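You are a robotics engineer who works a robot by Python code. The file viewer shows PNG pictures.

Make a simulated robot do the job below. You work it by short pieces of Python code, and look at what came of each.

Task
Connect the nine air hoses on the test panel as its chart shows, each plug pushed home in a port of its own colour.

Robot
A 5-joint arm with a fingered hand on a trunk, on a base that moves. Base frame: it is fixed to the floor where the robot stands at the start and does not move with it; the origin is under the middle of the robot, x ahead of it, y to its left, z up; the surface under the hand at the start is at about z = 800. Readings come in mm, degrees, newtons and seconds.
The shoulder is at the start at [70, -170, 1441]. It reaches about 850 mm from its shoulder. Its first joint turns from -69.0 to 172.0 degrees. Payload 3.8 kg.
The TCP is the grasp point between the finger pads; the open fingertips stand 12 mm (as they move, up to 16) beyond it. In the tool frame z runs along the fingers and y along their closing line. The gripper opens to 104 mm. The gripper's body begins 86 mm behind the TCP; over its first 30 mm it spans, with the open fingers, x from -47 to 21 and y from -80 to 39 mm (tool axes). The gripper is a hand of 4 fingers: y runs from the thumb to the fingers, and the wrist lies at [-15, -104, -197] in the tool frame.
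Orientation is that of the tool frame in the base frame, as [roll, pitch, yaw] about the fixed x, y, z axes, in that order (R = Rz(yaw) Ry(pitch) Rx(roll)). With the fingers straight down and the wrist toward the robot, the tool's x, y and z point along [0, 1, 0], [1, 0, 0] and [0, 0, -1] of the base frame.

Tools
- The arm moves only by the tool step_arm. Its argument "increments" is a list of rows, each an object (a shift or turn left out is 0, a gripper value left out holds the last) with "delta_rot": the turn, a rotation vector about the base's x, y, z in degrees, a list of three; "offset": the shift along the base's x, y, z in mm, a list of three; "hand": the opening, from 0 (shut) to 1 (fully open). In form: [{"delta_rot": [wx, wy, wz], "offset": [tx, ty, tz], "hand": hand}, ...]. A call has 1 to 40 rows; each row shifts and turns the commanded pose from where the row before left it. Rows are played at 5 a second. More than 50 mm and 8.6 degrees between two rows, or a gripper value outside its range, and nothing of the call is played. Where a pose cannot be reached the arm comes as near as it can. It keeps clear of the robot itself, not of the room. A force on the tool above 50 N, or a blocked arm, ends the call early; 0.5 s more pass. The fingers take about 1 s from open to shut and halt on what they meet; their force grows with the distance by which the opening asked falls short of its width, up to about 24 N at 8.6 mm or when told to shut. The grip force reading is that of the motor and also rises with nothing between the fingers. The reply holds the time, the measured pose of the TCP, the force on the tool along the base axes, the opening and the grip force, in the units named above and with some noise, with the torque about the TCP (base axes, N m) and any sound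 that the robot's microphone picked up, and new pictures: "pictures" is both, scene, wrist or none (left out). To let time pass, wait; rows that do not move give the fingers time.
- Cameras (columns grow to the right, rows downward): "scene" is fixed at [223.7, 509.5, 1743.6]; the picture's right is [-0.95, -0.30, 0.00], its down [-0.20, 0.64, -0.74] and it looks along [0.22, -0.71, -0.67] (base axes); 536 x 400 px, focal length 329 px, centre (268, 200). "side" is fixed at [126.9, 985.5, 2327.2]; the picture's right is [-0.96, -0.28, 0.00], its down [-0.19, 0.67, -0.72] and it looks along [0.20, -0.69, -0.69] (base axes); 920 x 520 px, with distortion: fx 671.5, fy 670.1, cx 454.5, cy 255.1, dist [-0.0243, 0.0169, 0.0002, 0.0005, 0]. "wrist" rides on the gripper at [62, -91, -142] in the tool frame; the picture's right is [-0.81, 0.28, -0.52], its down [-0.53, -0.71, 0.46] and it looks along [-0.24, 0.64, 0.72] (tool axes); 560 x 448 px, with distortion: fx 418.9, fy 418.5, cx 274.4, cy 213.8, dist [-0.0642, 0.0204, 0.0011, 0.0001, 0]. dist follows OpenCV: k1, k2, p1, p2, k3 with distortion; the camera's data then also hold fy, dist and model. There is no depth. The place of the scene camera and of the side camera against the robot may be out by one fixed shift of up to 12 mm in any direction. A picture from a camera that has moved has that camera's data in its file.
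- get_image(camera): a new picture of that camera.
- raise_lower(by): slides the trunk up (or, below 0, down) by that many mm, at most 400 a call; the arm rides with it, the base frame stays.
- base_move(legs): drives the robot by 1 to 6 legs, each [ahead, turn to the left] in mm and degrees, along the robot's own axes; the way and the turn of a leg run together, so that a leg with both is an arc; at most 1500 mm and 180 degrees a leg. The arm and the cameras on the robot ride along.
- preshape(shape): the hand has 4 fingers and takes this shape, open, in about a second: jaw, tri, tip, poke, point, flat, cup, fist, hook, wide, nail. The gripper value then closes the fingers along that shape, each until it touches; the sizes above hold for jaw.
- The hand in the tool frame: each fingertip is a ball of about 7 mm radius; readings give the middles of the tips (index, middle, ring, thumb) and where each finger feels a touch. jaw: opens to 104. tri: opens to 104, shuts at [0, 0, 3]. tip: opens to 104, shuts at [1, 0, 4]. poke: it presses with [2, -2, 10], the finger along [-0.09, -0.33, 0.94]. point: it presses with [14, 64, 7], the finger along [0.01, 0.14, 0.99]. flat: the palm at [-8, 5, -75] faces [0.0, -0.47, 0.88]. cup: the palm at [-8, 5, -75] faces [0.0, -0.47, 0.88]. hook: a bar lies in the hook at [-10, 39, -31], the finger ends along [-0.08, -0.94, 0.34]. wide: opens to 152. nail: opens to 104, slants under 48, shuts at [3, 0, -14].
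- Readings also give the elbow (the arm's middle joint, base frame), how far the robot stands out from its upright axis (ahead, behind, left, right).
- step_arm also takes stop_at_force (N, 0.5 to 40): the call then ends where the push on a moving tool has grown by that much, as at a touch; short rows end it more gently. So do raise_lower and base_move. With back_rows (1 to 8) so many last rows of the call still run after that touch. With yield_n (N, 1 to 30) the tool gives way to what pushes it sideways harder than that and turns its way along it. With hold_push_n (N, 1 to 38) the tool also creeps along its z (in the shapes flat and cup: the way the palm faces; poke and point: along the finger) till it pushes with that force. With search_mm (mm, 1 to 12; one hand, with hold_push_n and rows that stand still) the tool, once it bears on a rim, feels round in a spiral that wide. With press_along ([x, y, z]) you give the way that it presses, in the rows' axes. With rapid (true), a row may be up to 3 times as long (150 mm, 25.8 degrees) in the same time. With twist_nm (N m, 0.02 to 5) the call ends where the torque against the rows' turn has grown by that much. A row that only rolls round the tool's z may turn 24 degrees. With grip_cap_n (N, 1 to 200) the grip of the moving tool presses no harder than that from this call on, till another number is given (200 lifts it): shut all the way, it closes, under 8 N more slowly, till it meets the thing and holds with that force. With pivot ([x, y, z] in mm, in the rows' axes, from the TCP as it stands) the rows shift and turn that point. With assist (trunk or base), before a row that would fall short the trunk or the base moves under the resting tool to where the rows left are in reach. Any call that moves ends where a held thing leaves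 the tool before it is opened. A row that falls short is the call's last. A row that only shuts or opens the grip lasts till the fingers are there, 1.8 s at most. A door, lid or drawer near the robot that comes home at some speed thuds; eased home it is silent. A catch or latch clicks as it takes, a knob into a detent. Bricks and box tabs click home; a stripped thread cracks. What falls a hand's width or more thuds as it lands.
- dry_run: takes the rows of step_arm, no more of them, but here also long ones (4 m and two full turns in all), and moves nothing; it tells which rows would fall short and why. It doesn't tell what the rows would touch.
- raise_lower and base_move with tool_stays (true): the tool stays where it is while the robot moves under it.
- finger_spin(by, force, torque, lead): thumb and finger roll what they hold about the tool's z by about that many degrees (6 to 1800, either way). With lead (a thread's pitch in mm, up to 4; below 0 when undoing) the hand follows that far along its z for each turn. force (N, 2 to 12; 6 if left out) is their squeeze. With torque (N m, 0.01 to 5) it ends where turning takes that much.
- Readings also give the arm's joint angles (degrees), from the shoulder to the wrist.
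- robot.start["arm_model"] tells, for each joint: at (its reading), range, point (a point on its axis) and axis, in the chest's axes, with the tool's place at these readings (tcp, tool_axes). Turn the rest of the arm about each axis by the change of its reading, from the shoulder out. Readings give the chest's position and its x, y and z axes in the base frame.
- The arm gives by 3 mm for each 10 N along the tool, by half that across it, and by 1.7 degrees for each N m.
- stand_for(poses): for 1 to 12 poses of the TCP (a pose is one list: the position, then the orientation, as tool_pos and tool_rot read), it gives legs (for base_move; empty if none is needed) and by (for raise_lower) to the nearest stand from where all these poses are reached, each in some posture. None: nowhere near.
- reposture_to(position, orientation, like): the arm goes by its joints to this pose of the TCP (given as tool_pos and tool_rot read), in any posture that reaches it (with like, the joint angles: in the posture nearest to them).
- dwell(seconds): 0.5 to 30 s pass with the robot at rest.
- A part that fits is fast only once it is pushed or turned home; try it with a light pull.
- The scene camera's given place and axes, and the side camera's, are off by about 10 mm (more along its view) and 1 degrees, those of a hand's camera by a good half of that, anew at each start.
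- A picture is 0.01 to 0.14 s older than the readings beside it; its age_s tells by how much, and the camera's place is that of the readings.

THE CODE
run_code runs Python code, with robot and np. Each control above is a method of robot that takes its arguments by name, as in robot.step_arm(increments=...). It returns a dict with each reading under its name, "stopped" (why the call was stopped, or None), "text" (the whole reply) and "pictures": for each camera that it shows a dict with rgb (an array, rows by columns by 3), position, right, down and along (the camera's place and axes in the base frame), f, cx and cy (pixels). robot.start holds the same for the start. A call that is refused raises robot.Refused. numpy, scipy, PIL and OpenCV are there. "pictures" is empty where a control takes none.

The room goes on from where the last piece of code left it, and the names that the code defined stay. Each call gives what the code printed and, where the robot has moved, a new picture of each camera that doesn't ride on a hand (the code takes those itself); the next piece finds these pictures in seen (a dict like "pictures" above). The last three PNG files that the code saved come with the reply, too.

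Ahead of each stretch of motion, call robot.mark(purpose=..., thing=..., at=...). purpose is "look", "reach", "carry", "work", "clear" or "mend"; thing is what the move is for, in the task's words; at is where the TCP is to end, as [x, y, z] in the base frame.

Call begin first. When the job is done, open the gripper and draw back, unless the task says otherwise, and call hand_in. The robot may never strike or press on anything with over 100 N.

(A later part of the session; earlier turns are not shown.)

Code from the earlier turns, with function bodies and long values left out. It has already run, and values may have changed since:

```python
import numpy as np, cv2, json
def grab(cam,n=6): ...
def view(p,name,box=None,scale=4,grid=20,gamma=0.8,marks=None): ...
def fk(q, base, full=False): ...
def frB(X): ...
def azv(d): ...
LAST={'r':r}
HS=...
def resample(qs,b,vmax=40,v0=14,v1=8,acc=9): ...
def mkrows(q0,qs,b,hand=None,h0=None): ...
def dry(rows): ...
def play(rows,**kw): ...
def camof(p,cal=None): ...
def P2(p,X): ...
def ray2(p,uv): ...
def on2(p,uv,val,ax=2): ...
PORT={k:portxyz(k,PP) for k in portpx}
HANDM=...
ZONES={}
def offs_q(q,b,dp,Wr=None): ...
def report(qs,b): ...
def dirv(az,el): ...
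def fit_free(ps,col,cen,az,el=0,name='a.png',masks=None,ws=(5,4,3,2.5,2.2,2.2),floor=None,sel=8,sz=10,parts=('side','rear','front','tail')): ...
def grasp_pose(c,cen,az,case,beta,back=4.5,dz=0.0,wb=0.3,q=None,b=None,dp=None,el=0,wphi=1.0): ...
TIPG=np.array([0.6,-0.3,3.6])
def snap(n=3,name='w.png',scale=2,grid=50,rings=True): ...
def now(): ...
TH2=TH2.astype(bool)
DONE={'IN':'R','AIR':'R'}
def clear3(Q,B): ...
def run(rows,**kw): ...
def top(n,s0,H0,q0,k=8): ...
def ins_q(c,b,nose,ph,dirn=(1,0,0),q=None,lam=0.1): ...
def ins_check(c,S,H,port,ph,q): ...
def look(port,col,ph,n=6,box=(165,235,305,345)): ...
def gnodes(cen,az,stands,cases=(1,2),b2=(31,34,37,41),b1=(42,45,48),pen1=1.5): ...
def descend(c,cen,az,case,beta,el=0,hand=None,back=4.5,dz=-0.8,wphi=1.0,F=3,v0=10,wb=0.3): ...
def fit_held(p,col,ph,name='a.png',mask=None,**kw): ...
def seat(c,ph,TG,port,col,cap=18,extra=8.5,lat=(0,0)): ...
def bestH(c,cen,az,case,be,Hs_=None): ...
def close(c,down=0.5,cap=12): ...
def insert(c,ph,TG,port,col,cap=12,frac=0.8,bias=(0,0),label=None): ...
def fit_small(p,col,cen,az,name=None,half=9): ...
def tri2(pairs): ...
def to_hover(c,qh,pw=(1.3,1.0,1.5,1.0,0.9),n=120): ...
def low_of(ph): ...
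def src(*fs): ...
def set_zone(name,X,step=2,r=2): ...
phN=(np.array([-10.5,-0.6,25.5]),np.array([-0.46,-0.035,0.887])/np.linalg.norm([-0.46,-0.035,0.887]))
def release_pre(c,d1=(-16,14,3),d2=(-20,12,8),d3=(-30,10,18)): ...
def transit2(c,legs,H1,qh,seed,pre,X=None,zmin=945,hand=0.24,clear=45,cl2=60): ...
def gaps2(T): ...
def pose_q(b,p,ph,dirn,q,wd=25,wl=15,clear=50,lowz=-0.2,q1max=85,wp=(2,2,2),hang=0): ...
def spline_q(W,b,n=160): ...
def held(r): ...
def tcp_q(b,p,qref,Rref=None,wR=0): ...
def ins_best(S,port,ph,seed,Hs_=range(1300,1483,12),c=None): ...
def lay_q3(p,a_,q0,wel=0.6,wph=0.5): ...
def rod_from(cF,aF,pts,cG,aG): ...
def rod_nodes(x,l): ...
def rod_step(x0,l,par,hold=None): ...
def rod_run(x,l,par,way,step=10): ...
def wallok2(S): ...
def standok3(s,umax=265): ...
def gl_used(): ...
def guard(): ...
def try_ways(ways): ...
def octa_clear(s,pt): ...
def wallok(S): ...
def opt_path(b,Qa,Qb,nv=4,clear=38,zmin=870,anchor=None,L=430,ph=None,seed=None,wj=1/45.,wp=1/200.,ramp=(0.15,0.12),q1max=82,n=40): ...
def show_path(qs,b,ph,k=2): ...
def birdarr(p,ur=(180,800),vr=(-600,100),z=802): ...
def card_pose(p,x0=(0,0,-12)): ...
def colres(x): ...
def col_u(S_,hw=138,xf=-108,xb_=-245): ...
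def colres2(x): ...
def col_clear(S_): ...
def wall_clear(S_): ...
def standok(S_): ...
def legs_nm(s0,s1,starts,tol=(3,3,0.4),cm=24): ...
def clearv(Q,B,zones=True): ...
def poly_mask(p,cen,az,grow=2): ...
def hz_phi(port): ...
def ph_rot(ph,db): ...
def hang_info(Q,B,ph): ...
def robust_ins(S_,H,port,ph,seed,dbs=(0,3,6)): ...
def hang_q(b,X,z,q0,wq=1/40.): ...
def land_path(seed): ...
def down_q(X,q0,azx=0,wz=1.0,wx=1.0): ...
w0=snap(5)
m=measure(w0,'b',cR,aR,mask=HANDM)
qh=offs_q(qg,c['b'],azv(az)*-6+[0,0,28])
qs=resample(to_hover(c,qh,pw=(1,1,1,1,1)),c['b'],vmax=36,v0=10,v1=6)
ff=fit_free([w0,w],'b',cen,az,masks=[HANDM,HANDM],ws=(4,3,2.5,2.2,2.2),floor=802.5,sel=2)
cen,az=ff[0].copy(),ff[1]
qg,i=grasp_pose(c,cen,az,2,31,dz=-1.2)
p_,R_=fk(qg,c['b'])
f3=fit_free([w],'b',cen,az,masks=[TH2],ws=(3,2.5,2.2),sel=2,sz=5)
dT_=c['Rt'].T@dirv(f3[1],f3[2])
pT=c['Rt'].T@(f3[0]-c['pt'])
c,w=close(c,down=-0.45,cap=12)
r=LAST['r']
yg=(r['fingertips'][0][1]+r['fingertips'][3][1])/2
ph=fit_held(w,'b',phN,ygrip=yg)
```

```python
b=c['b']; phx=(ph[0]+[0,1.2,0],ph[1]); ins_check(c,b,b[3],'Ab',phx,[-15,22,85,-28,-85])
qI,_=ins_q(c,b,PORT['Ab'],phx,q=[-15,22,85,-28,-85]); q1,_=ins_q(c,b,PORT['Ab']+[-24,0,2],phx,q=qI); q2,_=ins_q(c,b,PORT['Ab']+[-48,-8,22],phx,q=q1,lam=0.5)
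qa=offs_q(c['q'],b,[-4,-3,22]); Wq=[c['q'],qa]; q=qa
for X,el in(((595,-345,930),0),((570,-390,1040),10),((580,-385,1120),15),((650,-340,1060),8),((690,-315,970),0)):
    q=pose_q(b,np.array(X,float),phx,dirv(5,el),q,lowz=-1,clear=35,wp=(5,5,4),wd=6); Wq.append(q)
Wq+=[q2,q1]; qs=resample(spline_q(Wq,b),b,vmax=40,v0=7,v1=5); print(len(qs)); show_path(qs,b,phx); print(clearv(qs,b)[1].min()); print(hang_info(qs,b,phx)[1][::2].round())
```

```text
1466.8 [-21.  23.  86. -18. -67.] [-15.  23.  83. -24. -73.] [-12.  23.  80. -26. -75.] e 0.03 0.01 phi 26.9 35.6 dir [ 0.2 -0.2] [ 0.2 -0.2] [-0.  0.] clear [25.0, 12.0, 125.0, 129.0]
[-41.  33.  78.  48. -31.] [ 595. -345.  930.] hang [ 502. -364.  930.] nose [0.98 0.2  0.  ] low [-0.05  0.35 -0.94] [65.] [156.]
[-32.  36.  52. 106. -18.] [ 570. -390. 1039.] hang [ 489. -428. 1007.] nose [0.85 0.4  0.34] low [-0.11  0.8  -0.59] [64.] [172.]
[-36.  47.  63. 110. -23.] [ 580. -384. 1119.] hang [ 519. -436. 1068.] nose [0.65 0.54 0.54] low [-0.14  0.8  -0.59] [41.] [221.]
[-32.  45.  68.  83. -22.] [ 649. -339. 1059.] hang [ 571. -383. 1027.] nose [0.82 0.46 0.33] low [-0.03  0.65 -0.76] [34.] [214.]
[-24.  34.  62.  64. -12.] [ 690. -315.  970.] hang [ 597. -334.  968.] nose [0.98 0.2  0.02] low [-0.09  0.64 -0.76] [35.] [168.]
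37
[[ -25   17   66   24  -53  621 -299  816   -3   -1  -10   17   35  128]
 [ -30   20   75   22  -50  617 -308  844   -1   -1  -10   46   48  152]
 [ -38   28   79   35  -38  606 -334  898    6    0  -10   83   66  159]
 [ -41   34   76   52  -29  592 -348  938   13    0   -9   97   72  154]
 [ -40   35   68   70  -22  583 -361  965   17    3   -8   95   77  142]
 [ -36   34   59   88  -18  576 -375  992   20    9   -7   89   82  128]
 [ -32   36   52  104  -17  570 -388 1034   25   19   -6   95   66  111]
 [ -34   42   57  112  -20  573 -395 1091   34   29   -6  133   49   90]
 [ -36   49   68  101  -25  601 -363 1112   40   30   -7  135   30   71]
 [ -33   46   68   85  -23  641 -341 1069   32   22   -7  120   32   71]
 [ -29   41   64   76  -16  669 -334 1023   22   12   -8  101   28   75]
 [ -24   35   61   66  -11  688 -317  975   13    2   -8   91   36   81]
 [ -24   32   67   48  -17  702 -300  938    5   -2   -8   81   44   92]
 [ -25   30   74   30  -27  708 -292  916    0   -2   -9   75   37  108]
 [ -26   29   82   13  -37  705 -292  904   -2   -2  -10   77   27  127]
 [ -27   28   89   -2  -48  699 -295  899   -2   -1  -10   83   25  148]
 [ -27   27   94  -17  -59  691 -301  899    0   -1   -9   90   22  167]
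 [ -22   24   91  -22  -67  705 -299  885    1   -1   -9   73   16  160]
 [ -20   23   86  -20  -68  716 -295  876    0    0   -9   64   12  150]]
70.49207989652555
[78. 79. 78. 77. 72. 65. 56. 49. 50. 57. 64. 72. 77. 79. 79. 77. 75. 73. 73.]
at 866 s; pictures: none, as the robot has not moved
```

```python
for k4 in(20,-10):
    Wq=[c['q'],qa]
    for X,ref in(((595,-345,930),[-40,28,100,k4*0.5+10,-55]),((570,-390,1040),[-50,35,120,k4,-60]),((585,-385,1120),[-50,42,128,k4,-62]),((650,-340,1060),[-40,36,118,k4-5,-65]),((685,-315,965),[-32,30,105,k4*0.5-12,-66])):
        Wq.append(tcp_q(b,np.array(X,float),ref))
    Wq+=[q2,q1]; qs=resample(spline_q(Wq,b),b,vmax=40,v0=7,v1=5); print(len(qs)); show_path(qs,b,phx); print(clearv(qs,b)[1].min()); print(hang_info(qs,b,phx)[1][::2].round())
    if k4==20: qsK=qs
```

```text
34
[[ -25   17   66   24  -53  621 -299  817   -3   -1  -10   18   35  128]
 [ -30   20   75   20  -51  617 -307  843   -1   -1  -10   43   46  153]
 [ -41   29   89   17  -53  607 -333  898    9    3  -10   95   69  179]
 [ -49   38   96   21  -57  591 -349  939   22    6  -10  132   81  192]
 [ -55   47   95   31  -61  579 -363  967   35    9  -10  158   93  174]
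 [ -59   55   92   45  -66  571 -378  996   48   14   -9  184   88  143]
 [ -61   62   87   61  -70  570 -389 1035   60   21   -9  179   69  114]
 [ -60   66   82   77  -74  573 -392 1083   69   31   -8  142   38   94]
 [ -55   67   80   83  -77  599 -374 1116   75   39   -7   99    3   84]
 [ -52   65   84   65  -76  634 -350 1081   70   33   -7   93    3   91]
 [ -49   62   89   47  -74  658 -334 1048   61   26   -8  101   21   96]
 [ -47   56   95   30  -72  671 -322 1021   50   21   -8   96   51  112]
 [ -44   49  100   13  -70  678 -316  996   38   16   -8   96   76  136]
 [ -39   42  102   -1  -67  684 -315  971   25   11   -9   97   63  160]
 [ -34   34  101  -13  -65  688 -315  939   12    5   -9   97   42  180]
 [ -26   26   95  -22  -64  691 -304  899    1   -1   -9   88   24  172]
 [ -20   23   87  -20  -67  712 -295  877    0   -1   -9   66   12  152]]
70.84988574698889
[78. 78. 75. 72. 68. 64. 58. 51. 44. 48. 51. 55. 59. 64. 68. 74. 73.]
47
[[ -25   17   66   24  -53  621 -298  817   -3   -1  -10   18   35  128]
 [ -30   20   75   20  -52  617 -309  843   -1   -1  -10   43   47  153]
 [ -40   29   88   15  -55  609 -338  891    9    2  -10   86   64  176]
 [ -50   39  104    4  -56  592 -345  936   18    0  -10  129   88  199]
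 [ -55   46  117  -14  -54  577 -343  963   20   -7   -9  155  118  180]
 [ -57   50  126  -31  -51  569 -351  985   18  -12   -8  176  141  172]
 [ -58   55  135  -48  -52  565 -369 1012   16  -14   -7  200  154  170]
 [ -59   60  139  -61  -58  569 -388 1037   19  -16   -5  206  156  170]
 [ -60   63  141  -67  -67  577 -400 1050   24  -18   -4  198  155  171]
 [ -62   67  141  -71  -76  587 -409 1058   31  -21   -2  188  152  174]
 [ -62   70  141  -73  -86  595 -410 1064   39  -26   -1  180  152  177]
 [ -63   73  141  -74  -97  604 -404 1069   47  -31    0  172  155  182]
 [ -63   76  141  -74 -108  613 -392 1073   57  -36    1  165  158  188]
 [ -61   76  140  -72 -107  627 -380 1076   57  -32    1  152  159  190]
 [ -58   73  140  -70  -97  633 -373 1079   50  -24    0  147  161  187]
 [ -55   70  139  -68  -88  638 -366 1079   43  -17   -1  143  163  185]
 [ -52   67  138  -65  -78  642 -359 1076   36  -11   -3  140  156  184]
 [ -50   63  136  -60  -70  646 -349 1069   29   -7   -4  135  139  184]
 [ -47   58  133  -52  -63  653 -335 1054   23   -3   -6  128  114  188]
 [ -43   51  123  -37  -61  668 -318 1023   20    1   -7  113   79  198]
 [ -38   40  109  -20  -66  684 -315  974   18    5   -8   99   53  184]
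 [ -30   30   99  -20  -65  688 -311  919    6    2   -9   97   32  179]
 [ -22   24   90  -22  -66  702 -297  883    0   -1   -9   72   15  160]
 [ -20   23   86  -20  -68  716 -295  876    0    0   -9   64   12  150]]
70.49421008671615
[79. 78. 75. 75. 79. 80. 77. 72. 68. 64. 62. 62. 62. 60. 58. 58. 60. 62. 66. 68. 67. 71. 74. 73.]
at 866 s; pictures: none, as the robot has not moved
```

```python
Wq=[c['q'],qa]
for X,ref in(((595,-338,930),[-40,30,92,25,-45]),((570,-368,1030),[-48,42,90,60,-45]),((585,-358,1105),[-48,52,88,78,-45]),((645,-322,1050),[-42,48,88,50,-48]),((683,-308,965),[-34,36,92,12,-55])):
    Wq.append(tcp_q(b,np.array(X,float),ref))
Wq+=[q2,q1]; qs=resample(spline_q(Wq,b),b,vmax=42,v0=7,v1=5); print(len(qs)); show_path(qs,b,phx); rows=mkrows(c['q'],qs,b); print(dry(rows))
```

```text
28
[[ -25   17   66   24  -53  621 -299  817   -3   -1  -10   17   35  128]
 [ -30   20   75   21  -51  617 -308  844   -1   -1  -10   45   46  153]
 [ -42   31   89   23  -47  604 -334  910   10    1  -10  110   72  177]
 [ -50   41   92   37  -46  580 -347  960   23    5  -10  143   92  181]
 [ -53   47   87   55  -47  570 -362  999   33   12  -10  154   99  151]
 [ -53   52   82   73  -47  571 -369 1048   42   21   -9  170   77  116]
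 [ -50   58   81   85  -47  584 -359 1104   51   30   -8  145   52   87]
 [ -46   57   84   68  -49  627 -330 1074   46   27   -9  128   42   90]
 [ -44   52   88   49  -50  655 -318 1034   38   22   -9  109   52  101]
 [ -41   46   92   31  -53  673 -311  997   28   17   -9  101   65  123]
 [ -37   39   95   13  -56  684 -308  962   18   11  -10   97   58  150]
 [ -33   33   97   -6  -59  688 -308  931    9    5   -9   98   38  171]
 [ -26   26   95  -22  -64  690 -304  899    1   -1   -9   88   23  172]
 [ -20   24   87  -20  -68  712 -296  878    0    0   -9   66   13  152]]
every row is in reach
at 866 s; pictures: scene, side
```

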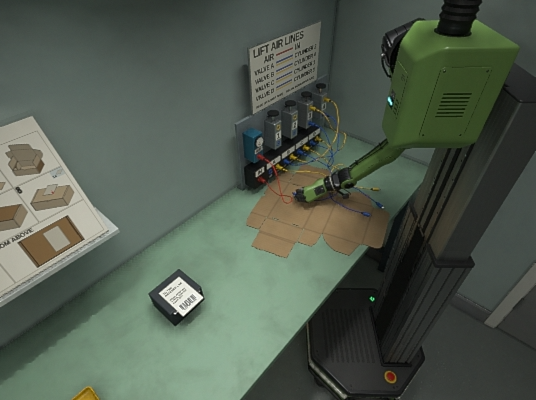

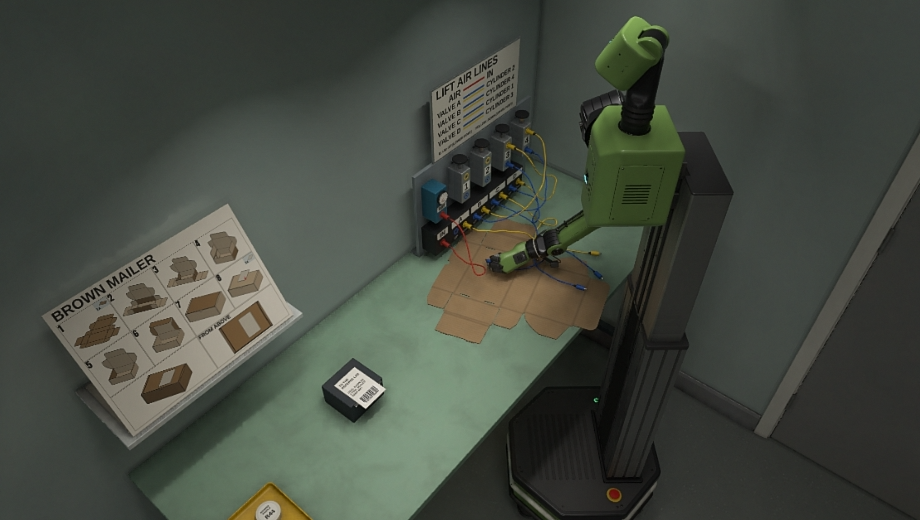

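```python
robot.mark(purpose='carry',thing='blue plug to valve A UP port',at=list(frB(PORT['Ab']+[-48,0,2])))
r=play(rows,grip_cap_n=12); assert held(r)
c,w,ph,TG=look('Ab','b',phx,n=3); yg=(r['fingertips'][0][1]+r['fingertips'][3][1])/2; print(low_of(ph),yg); view(w,'w.png',None,1.5,grid=50)
ph=fit_held(w,'b',ph,mask=TH2,name=None,ygrip=(yg-1.0)/2); d=c['pt']+c['Rt']@ph[0]-TG; print(low_of(ph),d.round(1)); ins_check(c,c['b'],c['b'][3],'Ab',ph,c['q'])
if abs(low_of(ph))<2.2 and abs(d[1:]).max()<6 and -32<d[0]<-14:
    c,w,ph,TG,ok=insert(c,ph,TG,'Ab','b',cap=12,frac=0.9,label='blue plug into valve A UP port'); print(ok)
```

```text
t 871.9 stopped: None | p [ 716.7 -294.   874.7] q [-19.7  23.4  86.1 -19.3 -67.7] b [ 163.9 -246.5   40.  1466.8] | F [-0.9 -1.  -1.4] w 11.1 g 11.9 | fk err [ 0.2  1.1 -0.8] [ 0.1 -0.  -0. ]
    {'touch': [[0.8, 5.7, 3.0], None, None, [1.2, -8.7, 3.4]], "joints allow a turn about the tool's z of": [0.0, 0.0]}
rings ['Ab'] [-0.13  0.21 -0.15  0.    0.02  0.02] max res 0.0
held n 62 rms 0.58 dr -0.2 | ahead 3.2 low -0.4 y -0.9 beta -32.9 yaw -1.3 nose [-13.4  -1.5  24.7]
TG [-0.  0. -0.] nose-port [-23.4  -1.    2.8] dir [1.3 1.9] rear [-58.5  -1.8   1.7]
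-0.2753300187310292 -1.5999999999999996
held n 62 rms 0.57 dr -0.2 | ahead 2.7 low -0.5 y -1.3 beta -32.9 yaw -1.4 nose [-13.2  -1.9  24.2]
-0.3945551947725435 [-23.9  -1.2   3.1]
1466.8 [-19.  23.  87. -24. -68.] [-14.  23.  83. -27. -72.] [-11.  23.  81. -30. -75.] e 0.02 0.01 phi 29.2 36.8 dir [ 0.1 -0.1] [-0.1  0.1] [-0.   0.1] clear [24.0, 9.0, 118.0, 131.0]
end q [-13.  23.  82. -28. -73.] dir [0.1 0.2]
t 874.7 stopped: stopped in row 11: the force on the tool changed by as much as was asked; the commanded pose now lies on the row's line, as far along as the tool got | p [ 742.8 -292.6  872.5] q [-13.8  22.7  83.4 -28.3 -72.6] b [ 163.8 -246.4   40.  1466.8] | F [ 0.2  0.4 -0.2] w 10.6 g 11.7 | fk err [ 0.7  0.4 -1.2] [-0.1  0.1 -0. ]
    {'touch': [[0.5, 6.9, 4.4], None, None, [1.0, -7.0, 1.9]], "joints allow a turn about the tool's z of": [0.0, 0.0], 'stopped in row 11': "the force on the tool changed by as much as was asked; the commanded pose now lies on the row's line, as far along as the tool got"}
rings ['Ay'] [-0.13  0.48 -0.18  0.01  0.02  0.03] max res 0.0
held n 64 rms 0.69 dr -0.1 | ahead 2.7 low -0.4 y -0.6 beta -32.8 yaw -1.8 nose [-13.   -1.4  24.4]
TG [-0. -0. -0.] nose-port [1.7 0.4 0.1] dir [-0.3  0.1] rear [-33.5   0.6   0. ]
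NOT IN
False
at 875 s; pictures: scene, side, w.png, a.png
```

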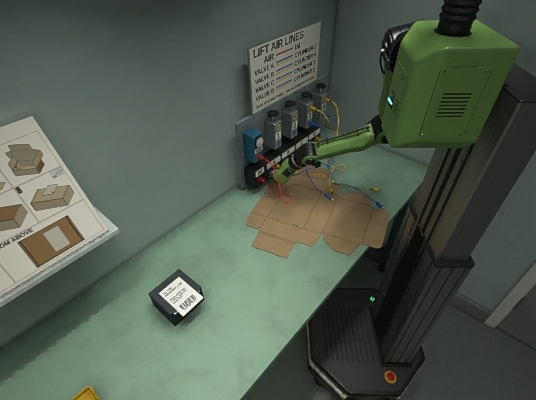

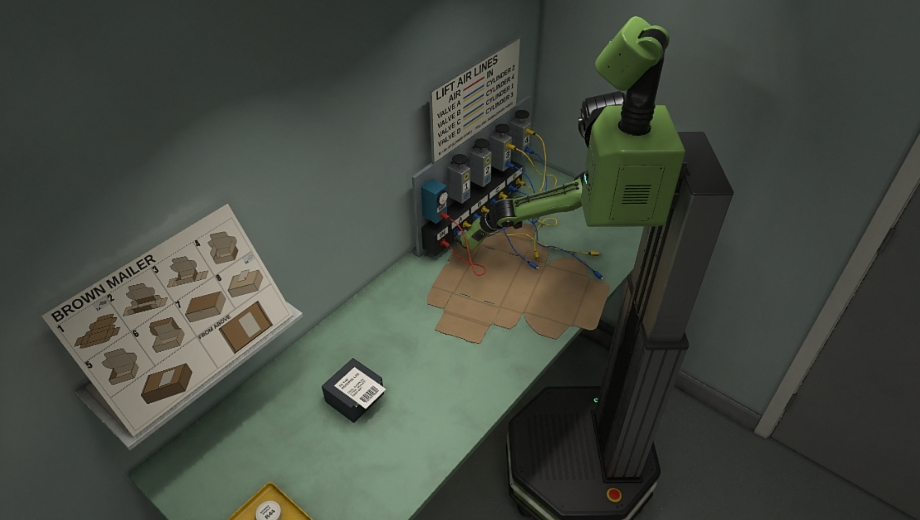

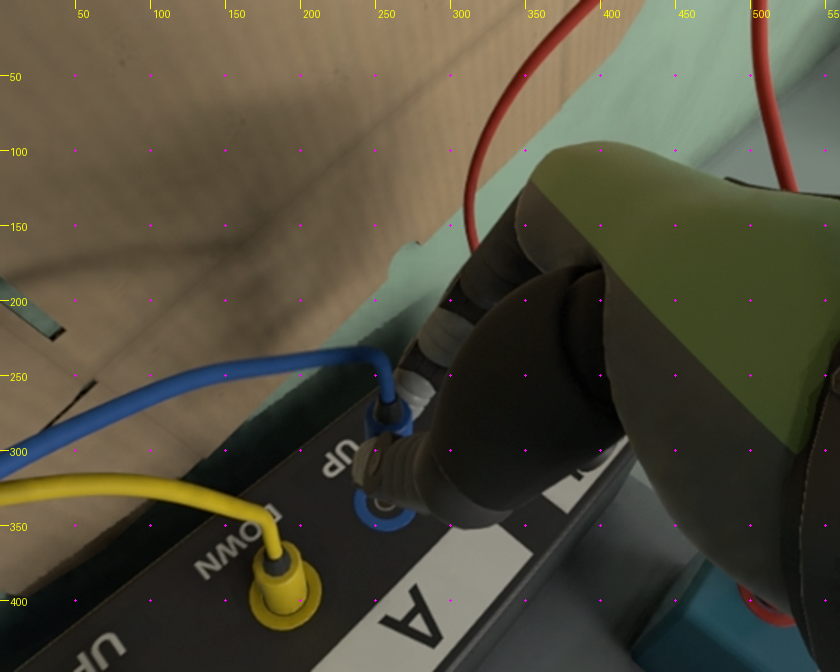

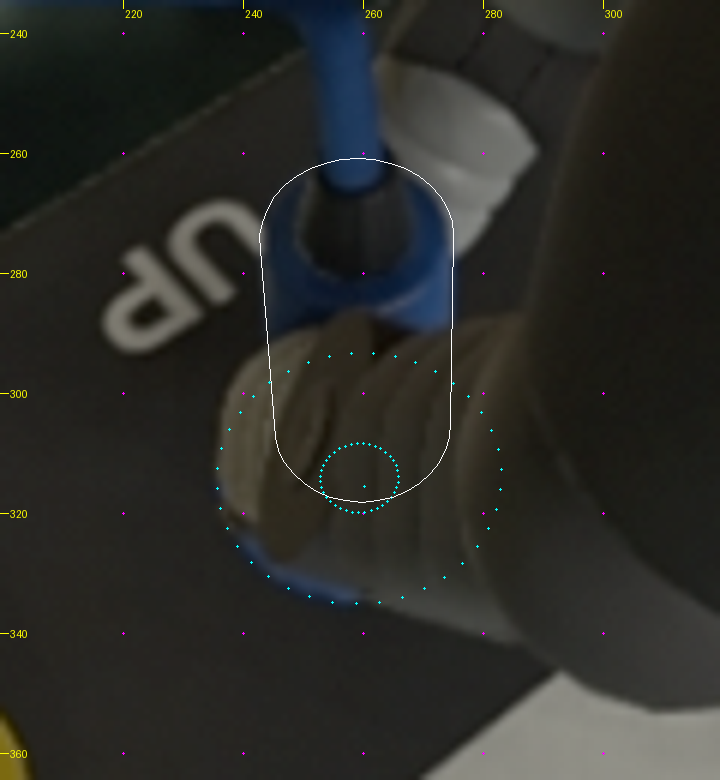

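```python
c,w,ph,ok=seat(c,ph,TG,'Ab','b',lat=(-0.3,0)); print(ok)
S=grab('side',8); view(S,'b.png',(440,190,620,320),5.5,gamma=0.6); view(w,'w.png',None,1.5)
```

```text
t 877.1 stopped: None | p [ 749.6 -292.9  872.4] q [-11.4  22.5  81.3 -30.5 -74.8] b [ 160.2 -245.    40.  1466.7] | F [-15.4   3.1   1.2] w 11.0 g 18.6 | fk err [ 0.5 -0.7  1.1] [-0.  -0.1 -0.1]
    {'touch': [[0.3, 6.7, 3.1], None, None, [0.7, -6.9, 1.6]], "joints allow a turn about the tool's z of": [0.0, 0.0], 'heard': 'snap'}
rings ['Ay'] [ 0.31 -0.24  0.63 -0.01 -0.05 -0.02] max res 0.0
held n 60 rms 0.63 dr -0.1 | ahead 1.3 low -0.5 y -0.4 beta -33.9 yaw -1.8 nose [-12.8  -1.2  22.9]
SNAP nose [8.3 0.4 0.3]
t 878.4 stopped: None | p [ 747.7 -293.1  871.6] q [-12.7  22.7  82.3 -28.7 -73.7] b [ 166.5 -246.9   40.  1466.6] | F [ 5.5 -0.  -0.6] w 11.0 g 18.2 | fk err [-3.4  0.4 -1.6] [0.  0.  0.1]
    {'mean force': [3.51, -2.57, -0.64], 'touch': [[1.6, 5.8, 3.1], None, None, [-0.2, -7.0, 2.1]], "joints allow a turn about the tool's z of": [0.0, 0.0]}
rings ['Ay'] [-0.11  0.64 -0.11  0.02  0.01  0.04] max res 0.0
held n 63 rms 0.63 dr -0.2 | ahead 3.8 low -0.7 y -0.4 beta -33.6 yaw -1.5 nose [-14.3  -1.1  25. ]
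PULL [ 4.2 -1.  -0.6] nose [10.   1.1 -0.5]
True
at 878 s; pictures: scene, side, b.png, w.png
```

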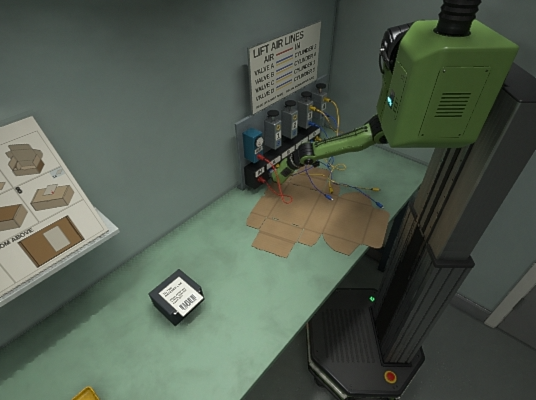

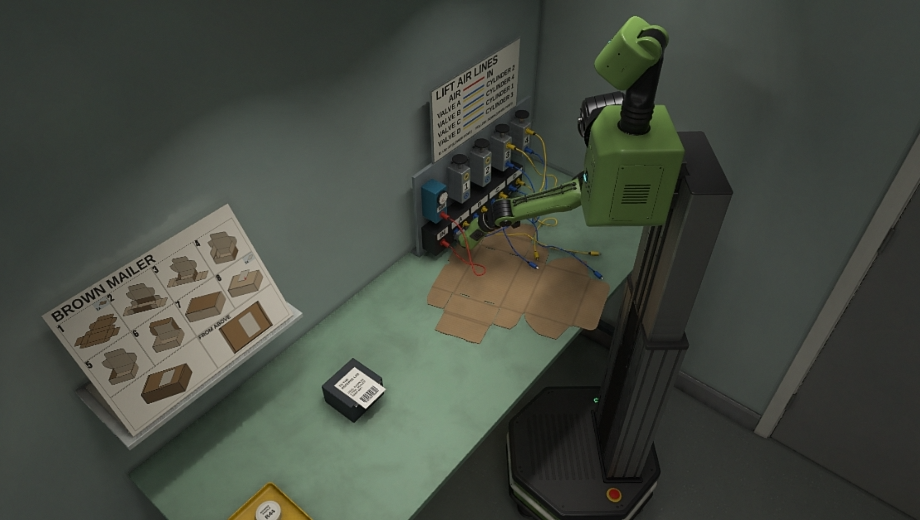

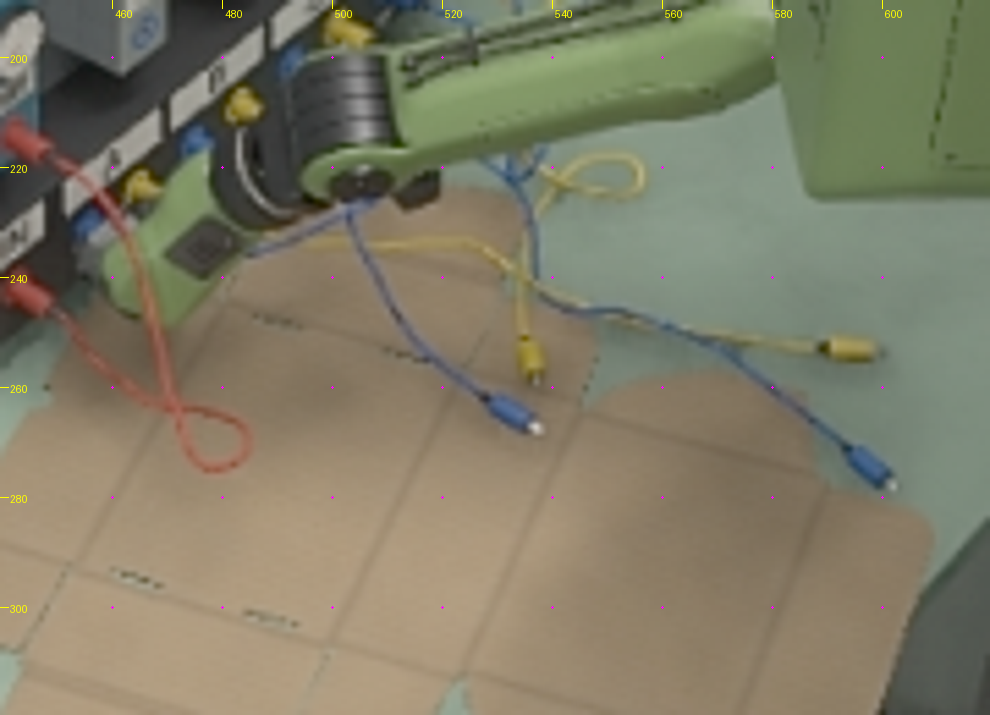

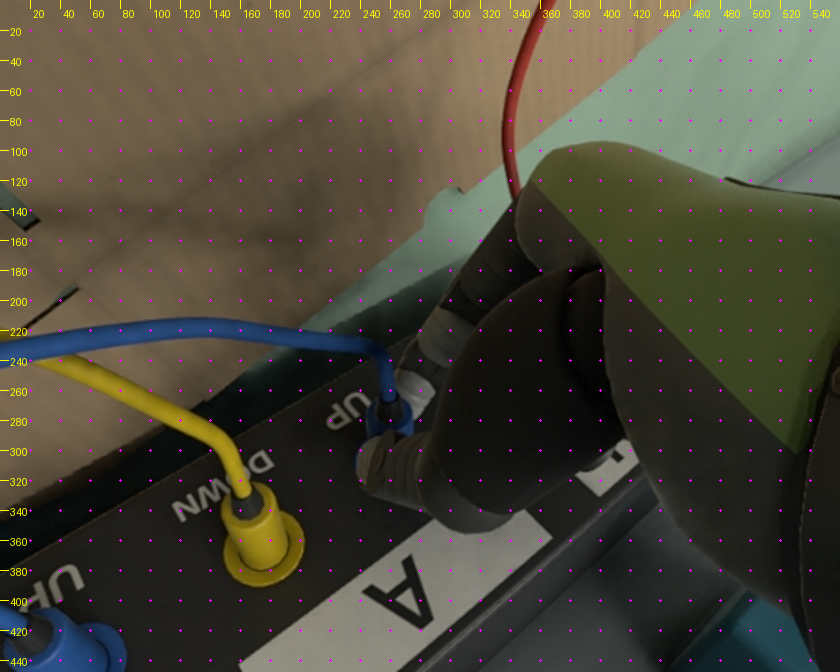

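```python
DONE['Ab']='B3'
C=grab('scene',10); T=lambda x:c['pt']+c['Rt']@np.array(x,float)
pts={'cam':T([62,-97,-151]),'wr':T([-15,-104,-197]),'fl':T([-15,-75,-160])}
print({k_:v_.round() for k_,v_ in pts.items()})
view(S,'a.png',(470,195,545,270),12,grid=10,gamma=0.6,marks=[(*P2(S,v_),k_) for k_,v_ in pts.items()]); view(C,'b.png',(285,148,340,203),16,grid=10,gamma=0.6,marks=[(*P2(C,v_),k_) for k_,v_ in pts.items()])
for z in(810,840,870,900,930): print(z,on2(S,(503,228.5),z).round(),on2(C,(308,173),z).round())
cP,aP=fit_small(S,'b',on2(S,(532,264.5),809.5),175); fit_small(C,'b',cP,aP)
```

```text
{'cam': array([ 591., -358.,  955.]), 'wr': array([ 594., -311., 1031.]), 'fl': array([ 624., -299.,  998.])}
810 [ 693. -458.  810.] [ 676. -454.  810.]
840 [ 673. -430.  840.] [ 654. -422.  840.]
870 [ 654. -402.  870.] [ 633. -390.  870.]
900 [ 635. -375.  900.] [ 611. -357.  900.]
930 [ 616. -347.  930.] [ 590. -325.  930.]
small fit [ 515.3 -378.4  175.2] 7.819
small fit [ 515.4 -379.1  173.9] 6.545
at 878 s; pictures: a.png, b.png
```

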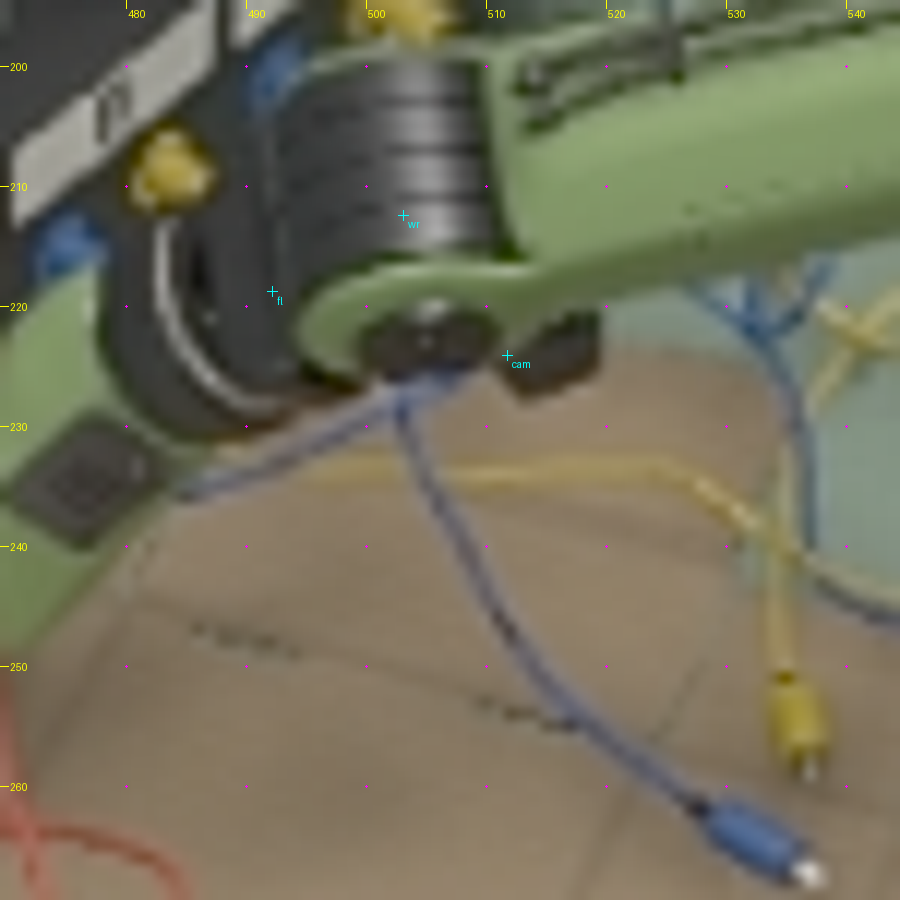

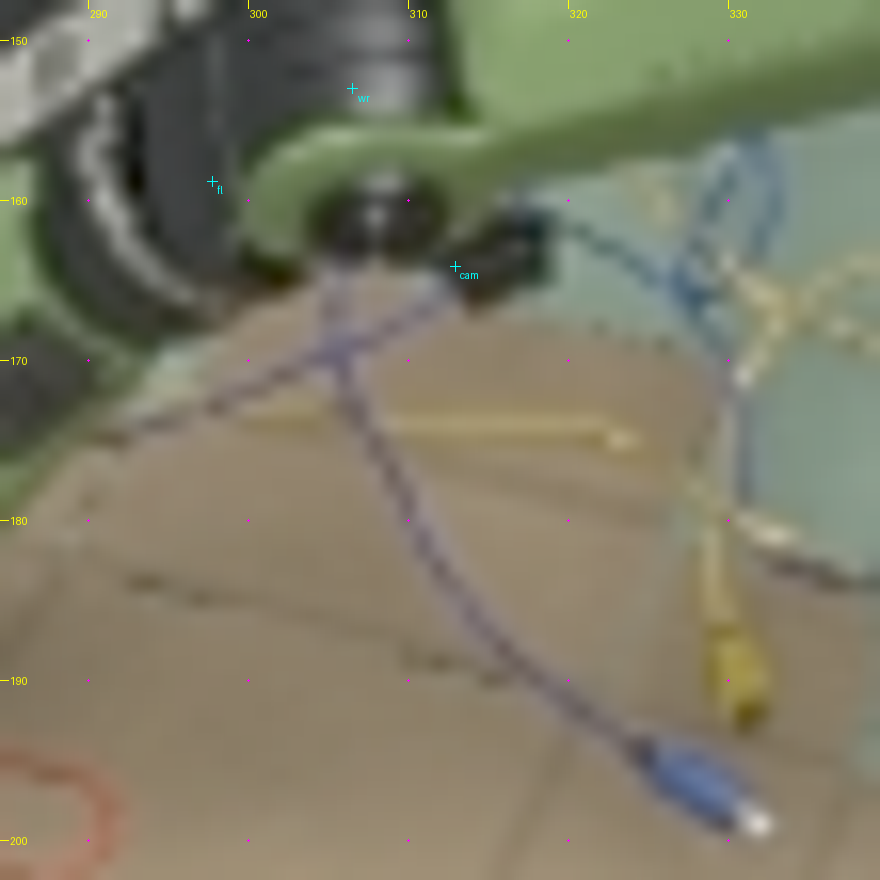

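```python
print(tri2([(S,(502.5,228.5)),(C,(305.7,169.5))]))
o_,Rc_=camof(w); 
for px_,wd in(((3,234),15),((130,218),11),((240,230),9)):
    o,d=ray2(w,px_); dep=4*419/wd; print(px_,(o+d[0]/np.linalg.norm(d[0])*dep/(d[0]/np.linalg.norm(d[0])@Rc_[2])).round())
cP=np.array([515.3,-378.7,809.5]); aP=174.6; b=c['b']
for case,sd_ in((1,[-40,20,90,-20,-30]),(1,[-40,20,90,-60,-140]),(1,[-30,20,80,-60,150]),(2,[-40,20,90,-60,100]),(2,[-40,20,90,-20,-170]),(2,[-40,20,90,0,130]),(1,[-50,20,90,20,-30])):
    qg,i=grasp_pose(c,cP,aP,case,85,back=1,dz=0.5,wb=0.1,q=np.array(sd_,float)); print(case,qg.round(),i,[float(x[0].round()) for x in clear3(qg,b)])
```

```text
(array([ 650.3, -395.1,  877.2]), 0.6)
(3, 234) [ 678. -368.  854.]
(130, 218) [ 704. -332.  843.]
(240, 230) [ 732. -290.  851.]
1 [-43.  20.  80.  16. -36.] {'e': 0.0, 'beta': 130.8, 'phi': 0.3, 'yaw': -0.9} [22.0, 74.0, 172.0, 90.0]
1 [-43.  20.  80.  16. -36.] {'e': 0.0, 'beta': 130.8, 'phi': 0.3, 'yaw': -0.9} [22.0, 74.0, 172.0, 90.0]
1 [-34.   6.  99. -62. 171.] {'e': 97.25, 'beta': 115.1, 'phi': -38.7, 'yaw': 20.9} [2.0, 117.0, 203.0, 11.0]
2 [ -11.   16.   78. -104.  128.] {'e': 0.0, 'beta': 72.8, 'phi': -0.2, 'yaw': 0.3} [29.0, 43.0, 111.0, 98.0]
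2 [   5.   15.   53. -114. -171.] {'e': 46.0, 'beta': 89.6, 'phi': 16.1, 'yaw': 54.8} [47.0, -5.0, 38.0, 115.0]
2 [ -11.   16.   78. -104.  128.] {'e': 0.0, 'beta': 72.8, 'phi': -0.2, 'yaw': 0.3} [29.0, 43.0, 111.0, 98.0]
1 [-43.  20.  80.  16. -36.] {'e': 0.0, 'beta': 130.8, 'phi': 0.3, 'yaw': -0.9} [22.0, 74.0, 172.0, 90.0]
at 878 s; pictures: none, as the robot has not moved
```

```python
ZONES['pAb']=((PORT['Ab']+[-33,-7,-7]).tolist(),(PORT['Ab']+[1,7,7]).tolist())
set_zone('hAb',np.array([[735,-295,871],[712,-305,862],[690,-345,855],[665,-380,865],[650,-395,877],[635,-430,905],[665,-425,930],[665,-400,905],[650,-395,877],[600,-385,830]],float),step=1,r=6)
stB=np.array([(u,v,ps) for u in range(0,261,20) for v in range(-300,241,20) for ps in range(10,111,5)],float); stB=stB[standok(stB)]
for X,azs in(((450,-385),(-175,-160,-145,-130)),((410,-385),(-175,-160,-145)),((370,-385),(175,-175,-160)),((330,-385),(165,175,-170))):
    for az in azs:
        n=gnodes([*X,809.5],az,stB,cases=(2,),b2=(30,))
        if n is None: print(X,az,None); continue
        j=np.argmin(n['cs']); print(X,az,len(n['S']),n['S'][j],n['H'][j],n['Q'][j].round(),n['cs'][j].round(1),n['hz'][j].round())
```

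```text
(450, -385) -175 3 [200. -20.  30.] 1436.0 [  -8.   28.   51. -106.   80.] 2.6 12.0
(450, -385) -160 92 [ 160. -100.   45.] 1452.0 [ -13.   24.   55. -105.   84.] 3.0 -8.0
(450, -385) -145 681 [160. -80.  55.] 1452.0 [-26.  24.  63. -99.  85.] 2.0 2.0
(450, -385) -130 1061 [  80. -260.   75.] 1460.0 [ -17.   22.   57. -104.   86.] 1.0 43.0
(410, -385) -175 143 [ 180. -100.   35.] 1468.0 [  -7.   20.   49. -106.   87.] 1.2 15.0
(410, -385) -160 419 [180. -80.  45.] 1468.0 [ -20.   21.   57. -101.   88.] 1.4 6.0
(410, -385) -145 730 [ 100. -240.   65.] 1476.0 [ -11.   18.   52. -105.   90.] 0.7 34.0
(370, -385) 175 106 [220. -80.  25.] 1476.0 [ -10.   18.   51. -106.   90.] 0.6 43.0
(370, -385) -175 222 [220. -40.  30.] 1460.0 [ -20.   21.   61. -105.   88.] 0.8 26.0
(370, -385) -160 468 [180. -80.  45.] 1460.0 [ -26.   19.   66. -104.   91.] 0.6 34.0
(330, -385) 165 35 [240. -60.  15.] 1476.0 [ -11.   18.   52. -106.   90.] 0.6 54.0
(330, -385) 175 137 [200. -80.  25.] 1476.0 [ -14.   17.   55. -106.   91.] 0.5 59.0
(330, -385) -170 346 [200. -60.  35.] 1452.0 [ -28.   19.   70. -106.   91.] 0.5 56.0
at 878 s; pictures: none, as the robot has not moved
```

```python
XP=np.array([328,-390,809.5]); stC=np.array([(u,v,ps) for u in range(60,231,10) for v in range(-200,-19,10) for ps in np.arange(25,56,2.5)],float); stC=stC[standok(stC)]
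n=gnodes(XP,-167,stC,cases=(2,),b2=(30,)); top(n,c['b'][:3],c['b'][3],c['q'],k=6)
sP=np.array([140,-110,40.]); b=np.r_[sP,1466]; cc=dict(c); cc['b']=b; cc['q']=np.array([-19,17,61,-105,91.])
for az in(-175,-167,-160): print(az,bestH(cc,XP,az,2,30.3))
qg,i=grasp_pose(cc,cP,aP,2,80,back=1,dz=0.5,wb=0.1,q=np.array([-11,16,78,-104,128.])); print(qg.round(),i,[float(x[0].round()) for x in clear3(qg,b)])
Rg=c['dR']@fk(qg,b)[1]; dT=Rg.T@azv(aP); q=qg
for p,a in(((470,-380,815),178),((400,-385,816),-172),((305,-393,816),-167),((328,-390,812),-167)): q=lay_q3(np.array(p,float),a,q)
```

```text
28 13.13 case 2 [  70. -180.   45.] 1476.0 [  -6.   17.   48. -107.   91.] x 30 cs 0.68 cl 18.0 62.0 null [ 0.01  0.05 -0.07 -0.64  0.09  0.76] legs [-1414.  -100.  1312.   105.]
71 13.14 case 2 [  60. -180.   45.] 1476.0 [  -4.   18.   45. -106.   90.] x 30 cs 0.93 cl 18.0 62.0 null [ 0.02  0.05 -0.07 -0.65  0.12  0.75] legs [-1380.  -100.  1265.   105.]
83 34.92 case 2 [  60. -140.   42.] 1468.0 [  -7.   20.   48. -106.   87.] x 30 cs 0.99 cl 18.0 62.0 null [ 0.02  0.05 -0.08 -0.68  0.16  0.71] legs [-4738.  -100.  4630.   102.]
49 35.32 case 2 [  70. -140.   42.] 1468.0 [  -9.   20.   51. -107.   88.] x 30 cs 0.82 cl 18.0 62.0 null [ 0.02  0.05 -0.07 -0.67  0.14  0.73] legs [-4819.  -100.  4722.   102.]
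103 38.52 case 2 [  60. -130.   42.] 1468.0 [  -8.   21.   48. -105.   87.] x 30 cs 1.13 cl 18.0 62.0 null [ 0.02  0.05 -0.08 -0.69  0.18  0.7 ] legs [-5262.  -100.  5155.   102.]
115 39.2 case 2 [  70. -130.   42.] 1476.0 [  -7.   20.   46. -103.   88.] x 30 cs 1.2 cl 18.0 62.0 null [ 0.02  0.04 -0.08 -0.68  0.17  0.71] legs [-5342.  -100.  5247.   102.]
-175 (np.float64(10.218316873658047), np.float64(1466.0), {'e': 0.01, 'beta': 19.0, 'phi': 1.0, 'yaw': -2.5}, array([  -5.,   18.,   33., -103.,   84.]))
-167 (np.float64(0.24999999999999895), np.float64(1460.0), {'e': 0.0, 'beta': 30.4, 'phi': -0.0, 'yaw': 0.1}, array([ -20.,   18.,   63., -107.,   91.]))
-160 (np.float64(6.38), np.float64(1418.0), {'e': 0.13, 'beta': 33.6, 'phi': -1.4, 'yaw': 2.4}, array([ -29.,   20.,   83., -114.,   91.]))
[-29.  28.  85. -82. 145.] {'e': 0.0, 'beta': 94.3, 'phi': 0.2, 'yaw': -0.1} [31.0, 52.0, 155.0, 131.0]
178 [-37.  27.  92. -79. 145.] az 178.0 el 2.0 phi -3.0 tips z [814. 816.] nose z 816.0 [35.0, 92.0, 194.0, 127.0]
-172 [-49.  26.  97. -69. 139.] az -172.0 el 6.0 phi -9.0 tips z [813. 819.] nose z 818.0 [33.0, 150.0, 225.0, 120.0]
-167 [-59.  21.  99. -57. 134.] az -167.0 el 10.0 phi -16.0 tips z [812. 821.] nose z 820.0 [29.0, 223.0, 238.0, 96.0]
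-167 [-56.  22.  98. -59. 134.] az -167.0 el 9.0 phi -15.0 tips z [808. 817.] nose z 816.0 [26.0, 203.0, 232.0, 102.0]
at 878 s; pictures: none, as the robot has not moved
```

```python
guard()
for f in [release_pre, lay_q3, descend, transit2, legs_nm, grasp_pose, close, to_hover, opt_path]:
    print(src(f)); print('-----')
```

```text
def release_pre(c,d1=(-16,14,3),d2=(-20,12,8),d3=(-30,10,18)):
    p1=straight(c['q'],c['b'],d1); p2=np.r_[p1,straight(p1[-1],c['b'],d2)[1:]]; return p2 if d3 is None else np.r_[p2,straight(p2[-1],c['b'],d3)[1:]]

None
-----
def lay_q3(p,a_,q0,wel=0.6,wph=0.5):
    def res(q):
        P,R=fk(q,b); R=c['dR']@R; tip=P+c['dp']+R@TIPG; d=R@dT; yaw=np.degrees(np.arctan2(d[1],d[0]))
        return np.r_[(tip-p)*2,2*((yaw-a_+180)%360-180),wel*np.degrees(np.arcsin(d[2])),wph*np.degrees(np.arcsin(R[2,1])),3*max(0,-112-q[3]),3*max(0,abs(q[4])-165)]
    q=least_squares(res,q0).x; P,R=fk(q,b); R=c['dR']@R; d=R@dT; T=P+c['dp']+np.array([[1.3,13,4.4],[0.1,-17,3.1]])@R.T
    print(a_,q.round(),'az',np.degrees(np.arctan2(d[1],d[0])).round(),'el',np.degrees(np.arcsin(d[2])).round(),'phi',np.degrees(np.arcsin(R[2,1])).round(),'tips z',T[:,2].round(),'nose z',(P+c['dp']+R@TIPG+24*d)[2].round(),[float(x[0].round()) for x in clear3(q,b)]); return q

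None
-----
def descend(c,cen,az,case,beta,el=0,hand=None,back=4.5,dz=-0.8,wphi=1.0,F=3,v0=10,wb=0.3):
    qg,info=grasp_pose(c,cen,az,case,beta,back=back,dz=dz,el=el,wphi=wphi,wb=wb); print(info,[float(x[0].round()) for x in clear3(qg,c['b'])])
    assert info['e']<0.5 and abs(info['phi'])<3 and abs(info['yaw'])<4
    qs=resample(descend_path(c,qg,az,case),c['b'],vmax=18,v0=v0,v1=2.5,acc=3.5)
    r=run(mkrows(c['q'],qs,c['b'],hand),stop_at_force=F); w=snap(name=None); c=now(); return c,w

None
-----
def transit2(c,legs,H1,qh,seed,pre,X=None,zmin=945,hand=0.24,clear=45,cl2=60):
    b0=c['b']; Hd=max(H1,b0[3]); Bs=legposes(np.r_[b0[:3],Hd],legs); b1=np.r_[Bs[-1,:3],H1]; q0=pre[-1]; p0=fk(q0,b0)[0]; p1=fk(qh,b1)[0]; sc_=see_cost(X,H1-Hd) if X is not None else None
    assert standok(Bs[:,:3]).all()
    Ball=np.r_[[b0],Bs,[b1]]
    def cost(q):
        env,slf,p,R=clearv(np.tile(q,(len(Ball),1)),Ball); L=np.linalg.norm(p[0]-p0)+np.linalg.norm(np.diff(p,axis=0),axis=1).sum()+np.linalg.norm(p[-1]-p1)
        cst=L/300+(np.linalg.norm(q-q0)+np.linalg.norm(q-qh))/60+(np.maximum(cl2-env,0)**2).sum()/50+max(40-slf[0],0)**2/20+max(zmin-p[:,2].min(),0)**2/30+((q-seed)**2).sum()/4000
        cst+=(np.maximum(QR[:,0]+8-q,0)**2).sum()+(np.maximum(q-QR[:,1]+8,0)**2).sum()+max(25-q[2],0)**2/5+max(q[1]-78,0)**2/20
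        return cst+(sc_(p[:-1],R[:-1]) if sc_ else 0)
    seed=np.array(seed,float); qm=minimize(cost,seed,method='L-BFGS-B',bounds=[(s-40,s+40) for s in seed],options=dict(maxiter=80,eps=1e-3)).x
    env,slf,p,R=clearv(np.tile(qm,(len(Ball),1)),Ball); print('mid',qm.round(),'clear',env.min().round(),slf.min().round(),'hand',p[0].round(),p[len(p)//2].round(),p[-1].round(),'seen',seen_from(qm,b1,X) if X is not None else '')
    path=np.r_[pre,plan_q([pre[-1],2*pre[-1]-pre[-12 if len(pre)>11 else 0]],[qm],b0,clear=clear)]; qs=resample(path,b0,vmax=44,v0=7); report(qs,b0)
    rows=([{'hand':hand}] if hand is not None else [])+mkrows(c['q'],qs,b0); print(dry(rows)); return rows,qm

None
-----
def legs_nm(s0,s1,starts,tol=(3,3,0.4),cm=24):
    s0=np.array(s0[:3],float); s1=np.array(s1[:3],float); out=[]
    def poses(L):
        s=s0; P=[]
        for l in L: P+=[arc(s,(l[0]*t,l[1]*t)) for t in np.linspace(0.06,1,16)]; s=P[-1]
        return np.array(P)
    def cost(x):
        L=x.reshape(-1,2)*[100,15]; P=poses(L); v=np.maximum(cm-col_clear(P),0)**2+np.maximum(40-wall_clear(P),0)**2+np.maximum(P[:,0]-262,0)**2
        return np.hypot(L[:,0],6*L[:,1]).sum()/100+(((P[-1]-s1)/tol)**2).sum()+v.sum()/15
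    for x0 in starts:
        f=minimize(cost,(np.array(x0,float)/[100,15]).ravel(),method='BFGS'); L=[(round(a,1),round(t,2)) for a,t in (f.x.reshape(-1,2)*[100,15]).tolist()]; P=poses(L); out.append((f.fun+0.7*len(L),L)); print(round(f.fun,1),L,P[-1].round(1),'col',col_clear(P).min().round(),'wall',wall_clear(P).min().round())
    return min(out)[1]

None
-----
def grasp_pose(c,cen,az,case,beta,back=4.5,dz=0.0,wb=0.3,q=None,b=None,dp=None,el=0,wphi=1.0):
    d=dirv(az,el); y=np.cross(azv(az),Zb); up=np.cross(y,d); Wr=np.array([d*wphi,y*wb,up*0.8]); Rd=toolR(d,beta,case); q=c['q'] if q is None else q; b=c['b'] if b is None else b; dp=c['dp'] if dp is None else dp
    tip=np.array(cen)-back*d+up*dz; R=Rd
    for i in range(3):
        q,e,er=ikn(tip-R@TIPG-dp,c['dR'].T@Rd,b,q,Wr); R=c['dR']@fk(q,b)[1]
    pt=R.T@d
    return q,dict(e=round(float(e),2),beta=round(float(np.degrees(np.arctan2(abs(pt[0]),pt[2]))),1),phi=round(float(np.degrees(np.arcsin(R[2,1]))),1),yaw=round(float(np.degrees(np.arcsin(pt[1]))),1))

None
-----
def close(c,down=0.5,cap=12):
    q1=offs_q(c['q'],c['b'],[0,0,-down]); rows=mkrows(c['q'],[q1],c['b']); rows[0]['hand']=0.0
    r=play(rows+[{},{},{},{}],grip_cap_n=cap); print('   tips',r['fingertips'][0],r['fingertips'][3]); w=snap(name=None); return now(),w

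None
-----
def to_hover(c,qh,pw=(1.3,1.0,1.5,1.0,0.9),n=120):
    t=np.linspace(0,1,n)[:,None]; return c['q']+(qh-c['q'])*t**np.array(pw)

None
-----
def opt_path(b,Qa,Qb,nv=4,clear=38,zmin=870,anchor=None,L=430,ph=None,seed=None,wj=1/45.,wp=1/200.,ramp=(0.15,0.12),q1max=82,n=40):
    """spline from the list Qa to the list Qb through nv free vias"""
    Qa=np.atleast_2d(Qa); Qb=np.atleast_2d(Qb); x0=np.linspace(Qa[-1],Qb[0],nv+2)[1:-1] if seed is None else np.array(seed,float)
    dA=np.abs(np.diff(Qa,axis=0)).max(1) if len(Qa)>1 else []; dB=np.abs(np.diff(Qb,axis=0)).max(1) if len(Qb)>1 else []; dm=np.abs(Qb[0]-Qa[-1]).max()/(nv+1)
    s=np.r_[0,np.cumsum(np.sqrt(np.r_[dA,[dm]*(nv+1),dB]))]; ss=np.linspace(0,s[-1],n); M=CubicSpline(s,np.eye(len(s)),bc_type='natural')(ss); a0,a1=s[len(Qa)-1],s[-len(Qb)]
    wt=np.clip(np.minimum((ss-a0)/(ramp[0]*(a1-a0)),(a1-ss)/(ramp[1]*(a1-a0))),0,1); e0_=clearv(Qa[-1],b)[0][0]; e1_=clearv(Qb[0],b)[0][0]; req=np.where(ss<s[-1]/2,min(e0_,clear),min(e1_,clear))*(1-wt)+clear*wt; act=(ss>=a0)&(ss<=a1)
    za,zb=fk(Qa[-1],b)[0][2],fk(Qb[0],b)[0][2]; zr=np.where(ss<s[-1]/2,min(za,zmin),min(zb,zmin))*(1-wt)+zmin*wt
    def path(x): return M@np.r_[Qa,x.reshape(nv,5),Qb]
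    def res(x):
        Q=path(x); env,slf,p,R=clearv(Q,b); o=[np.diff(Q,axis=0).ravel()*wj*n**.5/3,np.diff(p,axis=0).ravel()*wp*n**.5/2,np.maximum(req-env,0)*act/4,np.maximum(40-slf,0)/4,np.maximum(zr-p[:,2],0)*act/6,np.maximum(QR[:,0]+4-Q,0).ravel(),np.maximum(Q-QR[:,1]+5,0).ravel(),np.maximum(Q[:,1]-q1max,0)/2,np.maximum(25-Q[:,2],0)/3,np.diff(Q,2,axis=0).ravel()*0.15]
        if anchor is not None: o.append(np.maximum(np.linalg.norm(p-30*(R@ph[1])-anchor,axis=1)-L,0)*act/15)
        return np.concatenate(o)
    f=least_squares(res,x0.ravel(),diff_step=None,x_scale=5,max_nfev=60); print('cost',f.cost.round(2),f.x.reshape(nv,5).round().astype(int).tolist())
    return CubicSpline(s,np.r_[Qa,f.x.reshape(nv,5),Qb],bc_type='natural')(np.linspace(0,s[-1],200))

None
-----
at 878 s; pictures: none, as the robot has not moved
```

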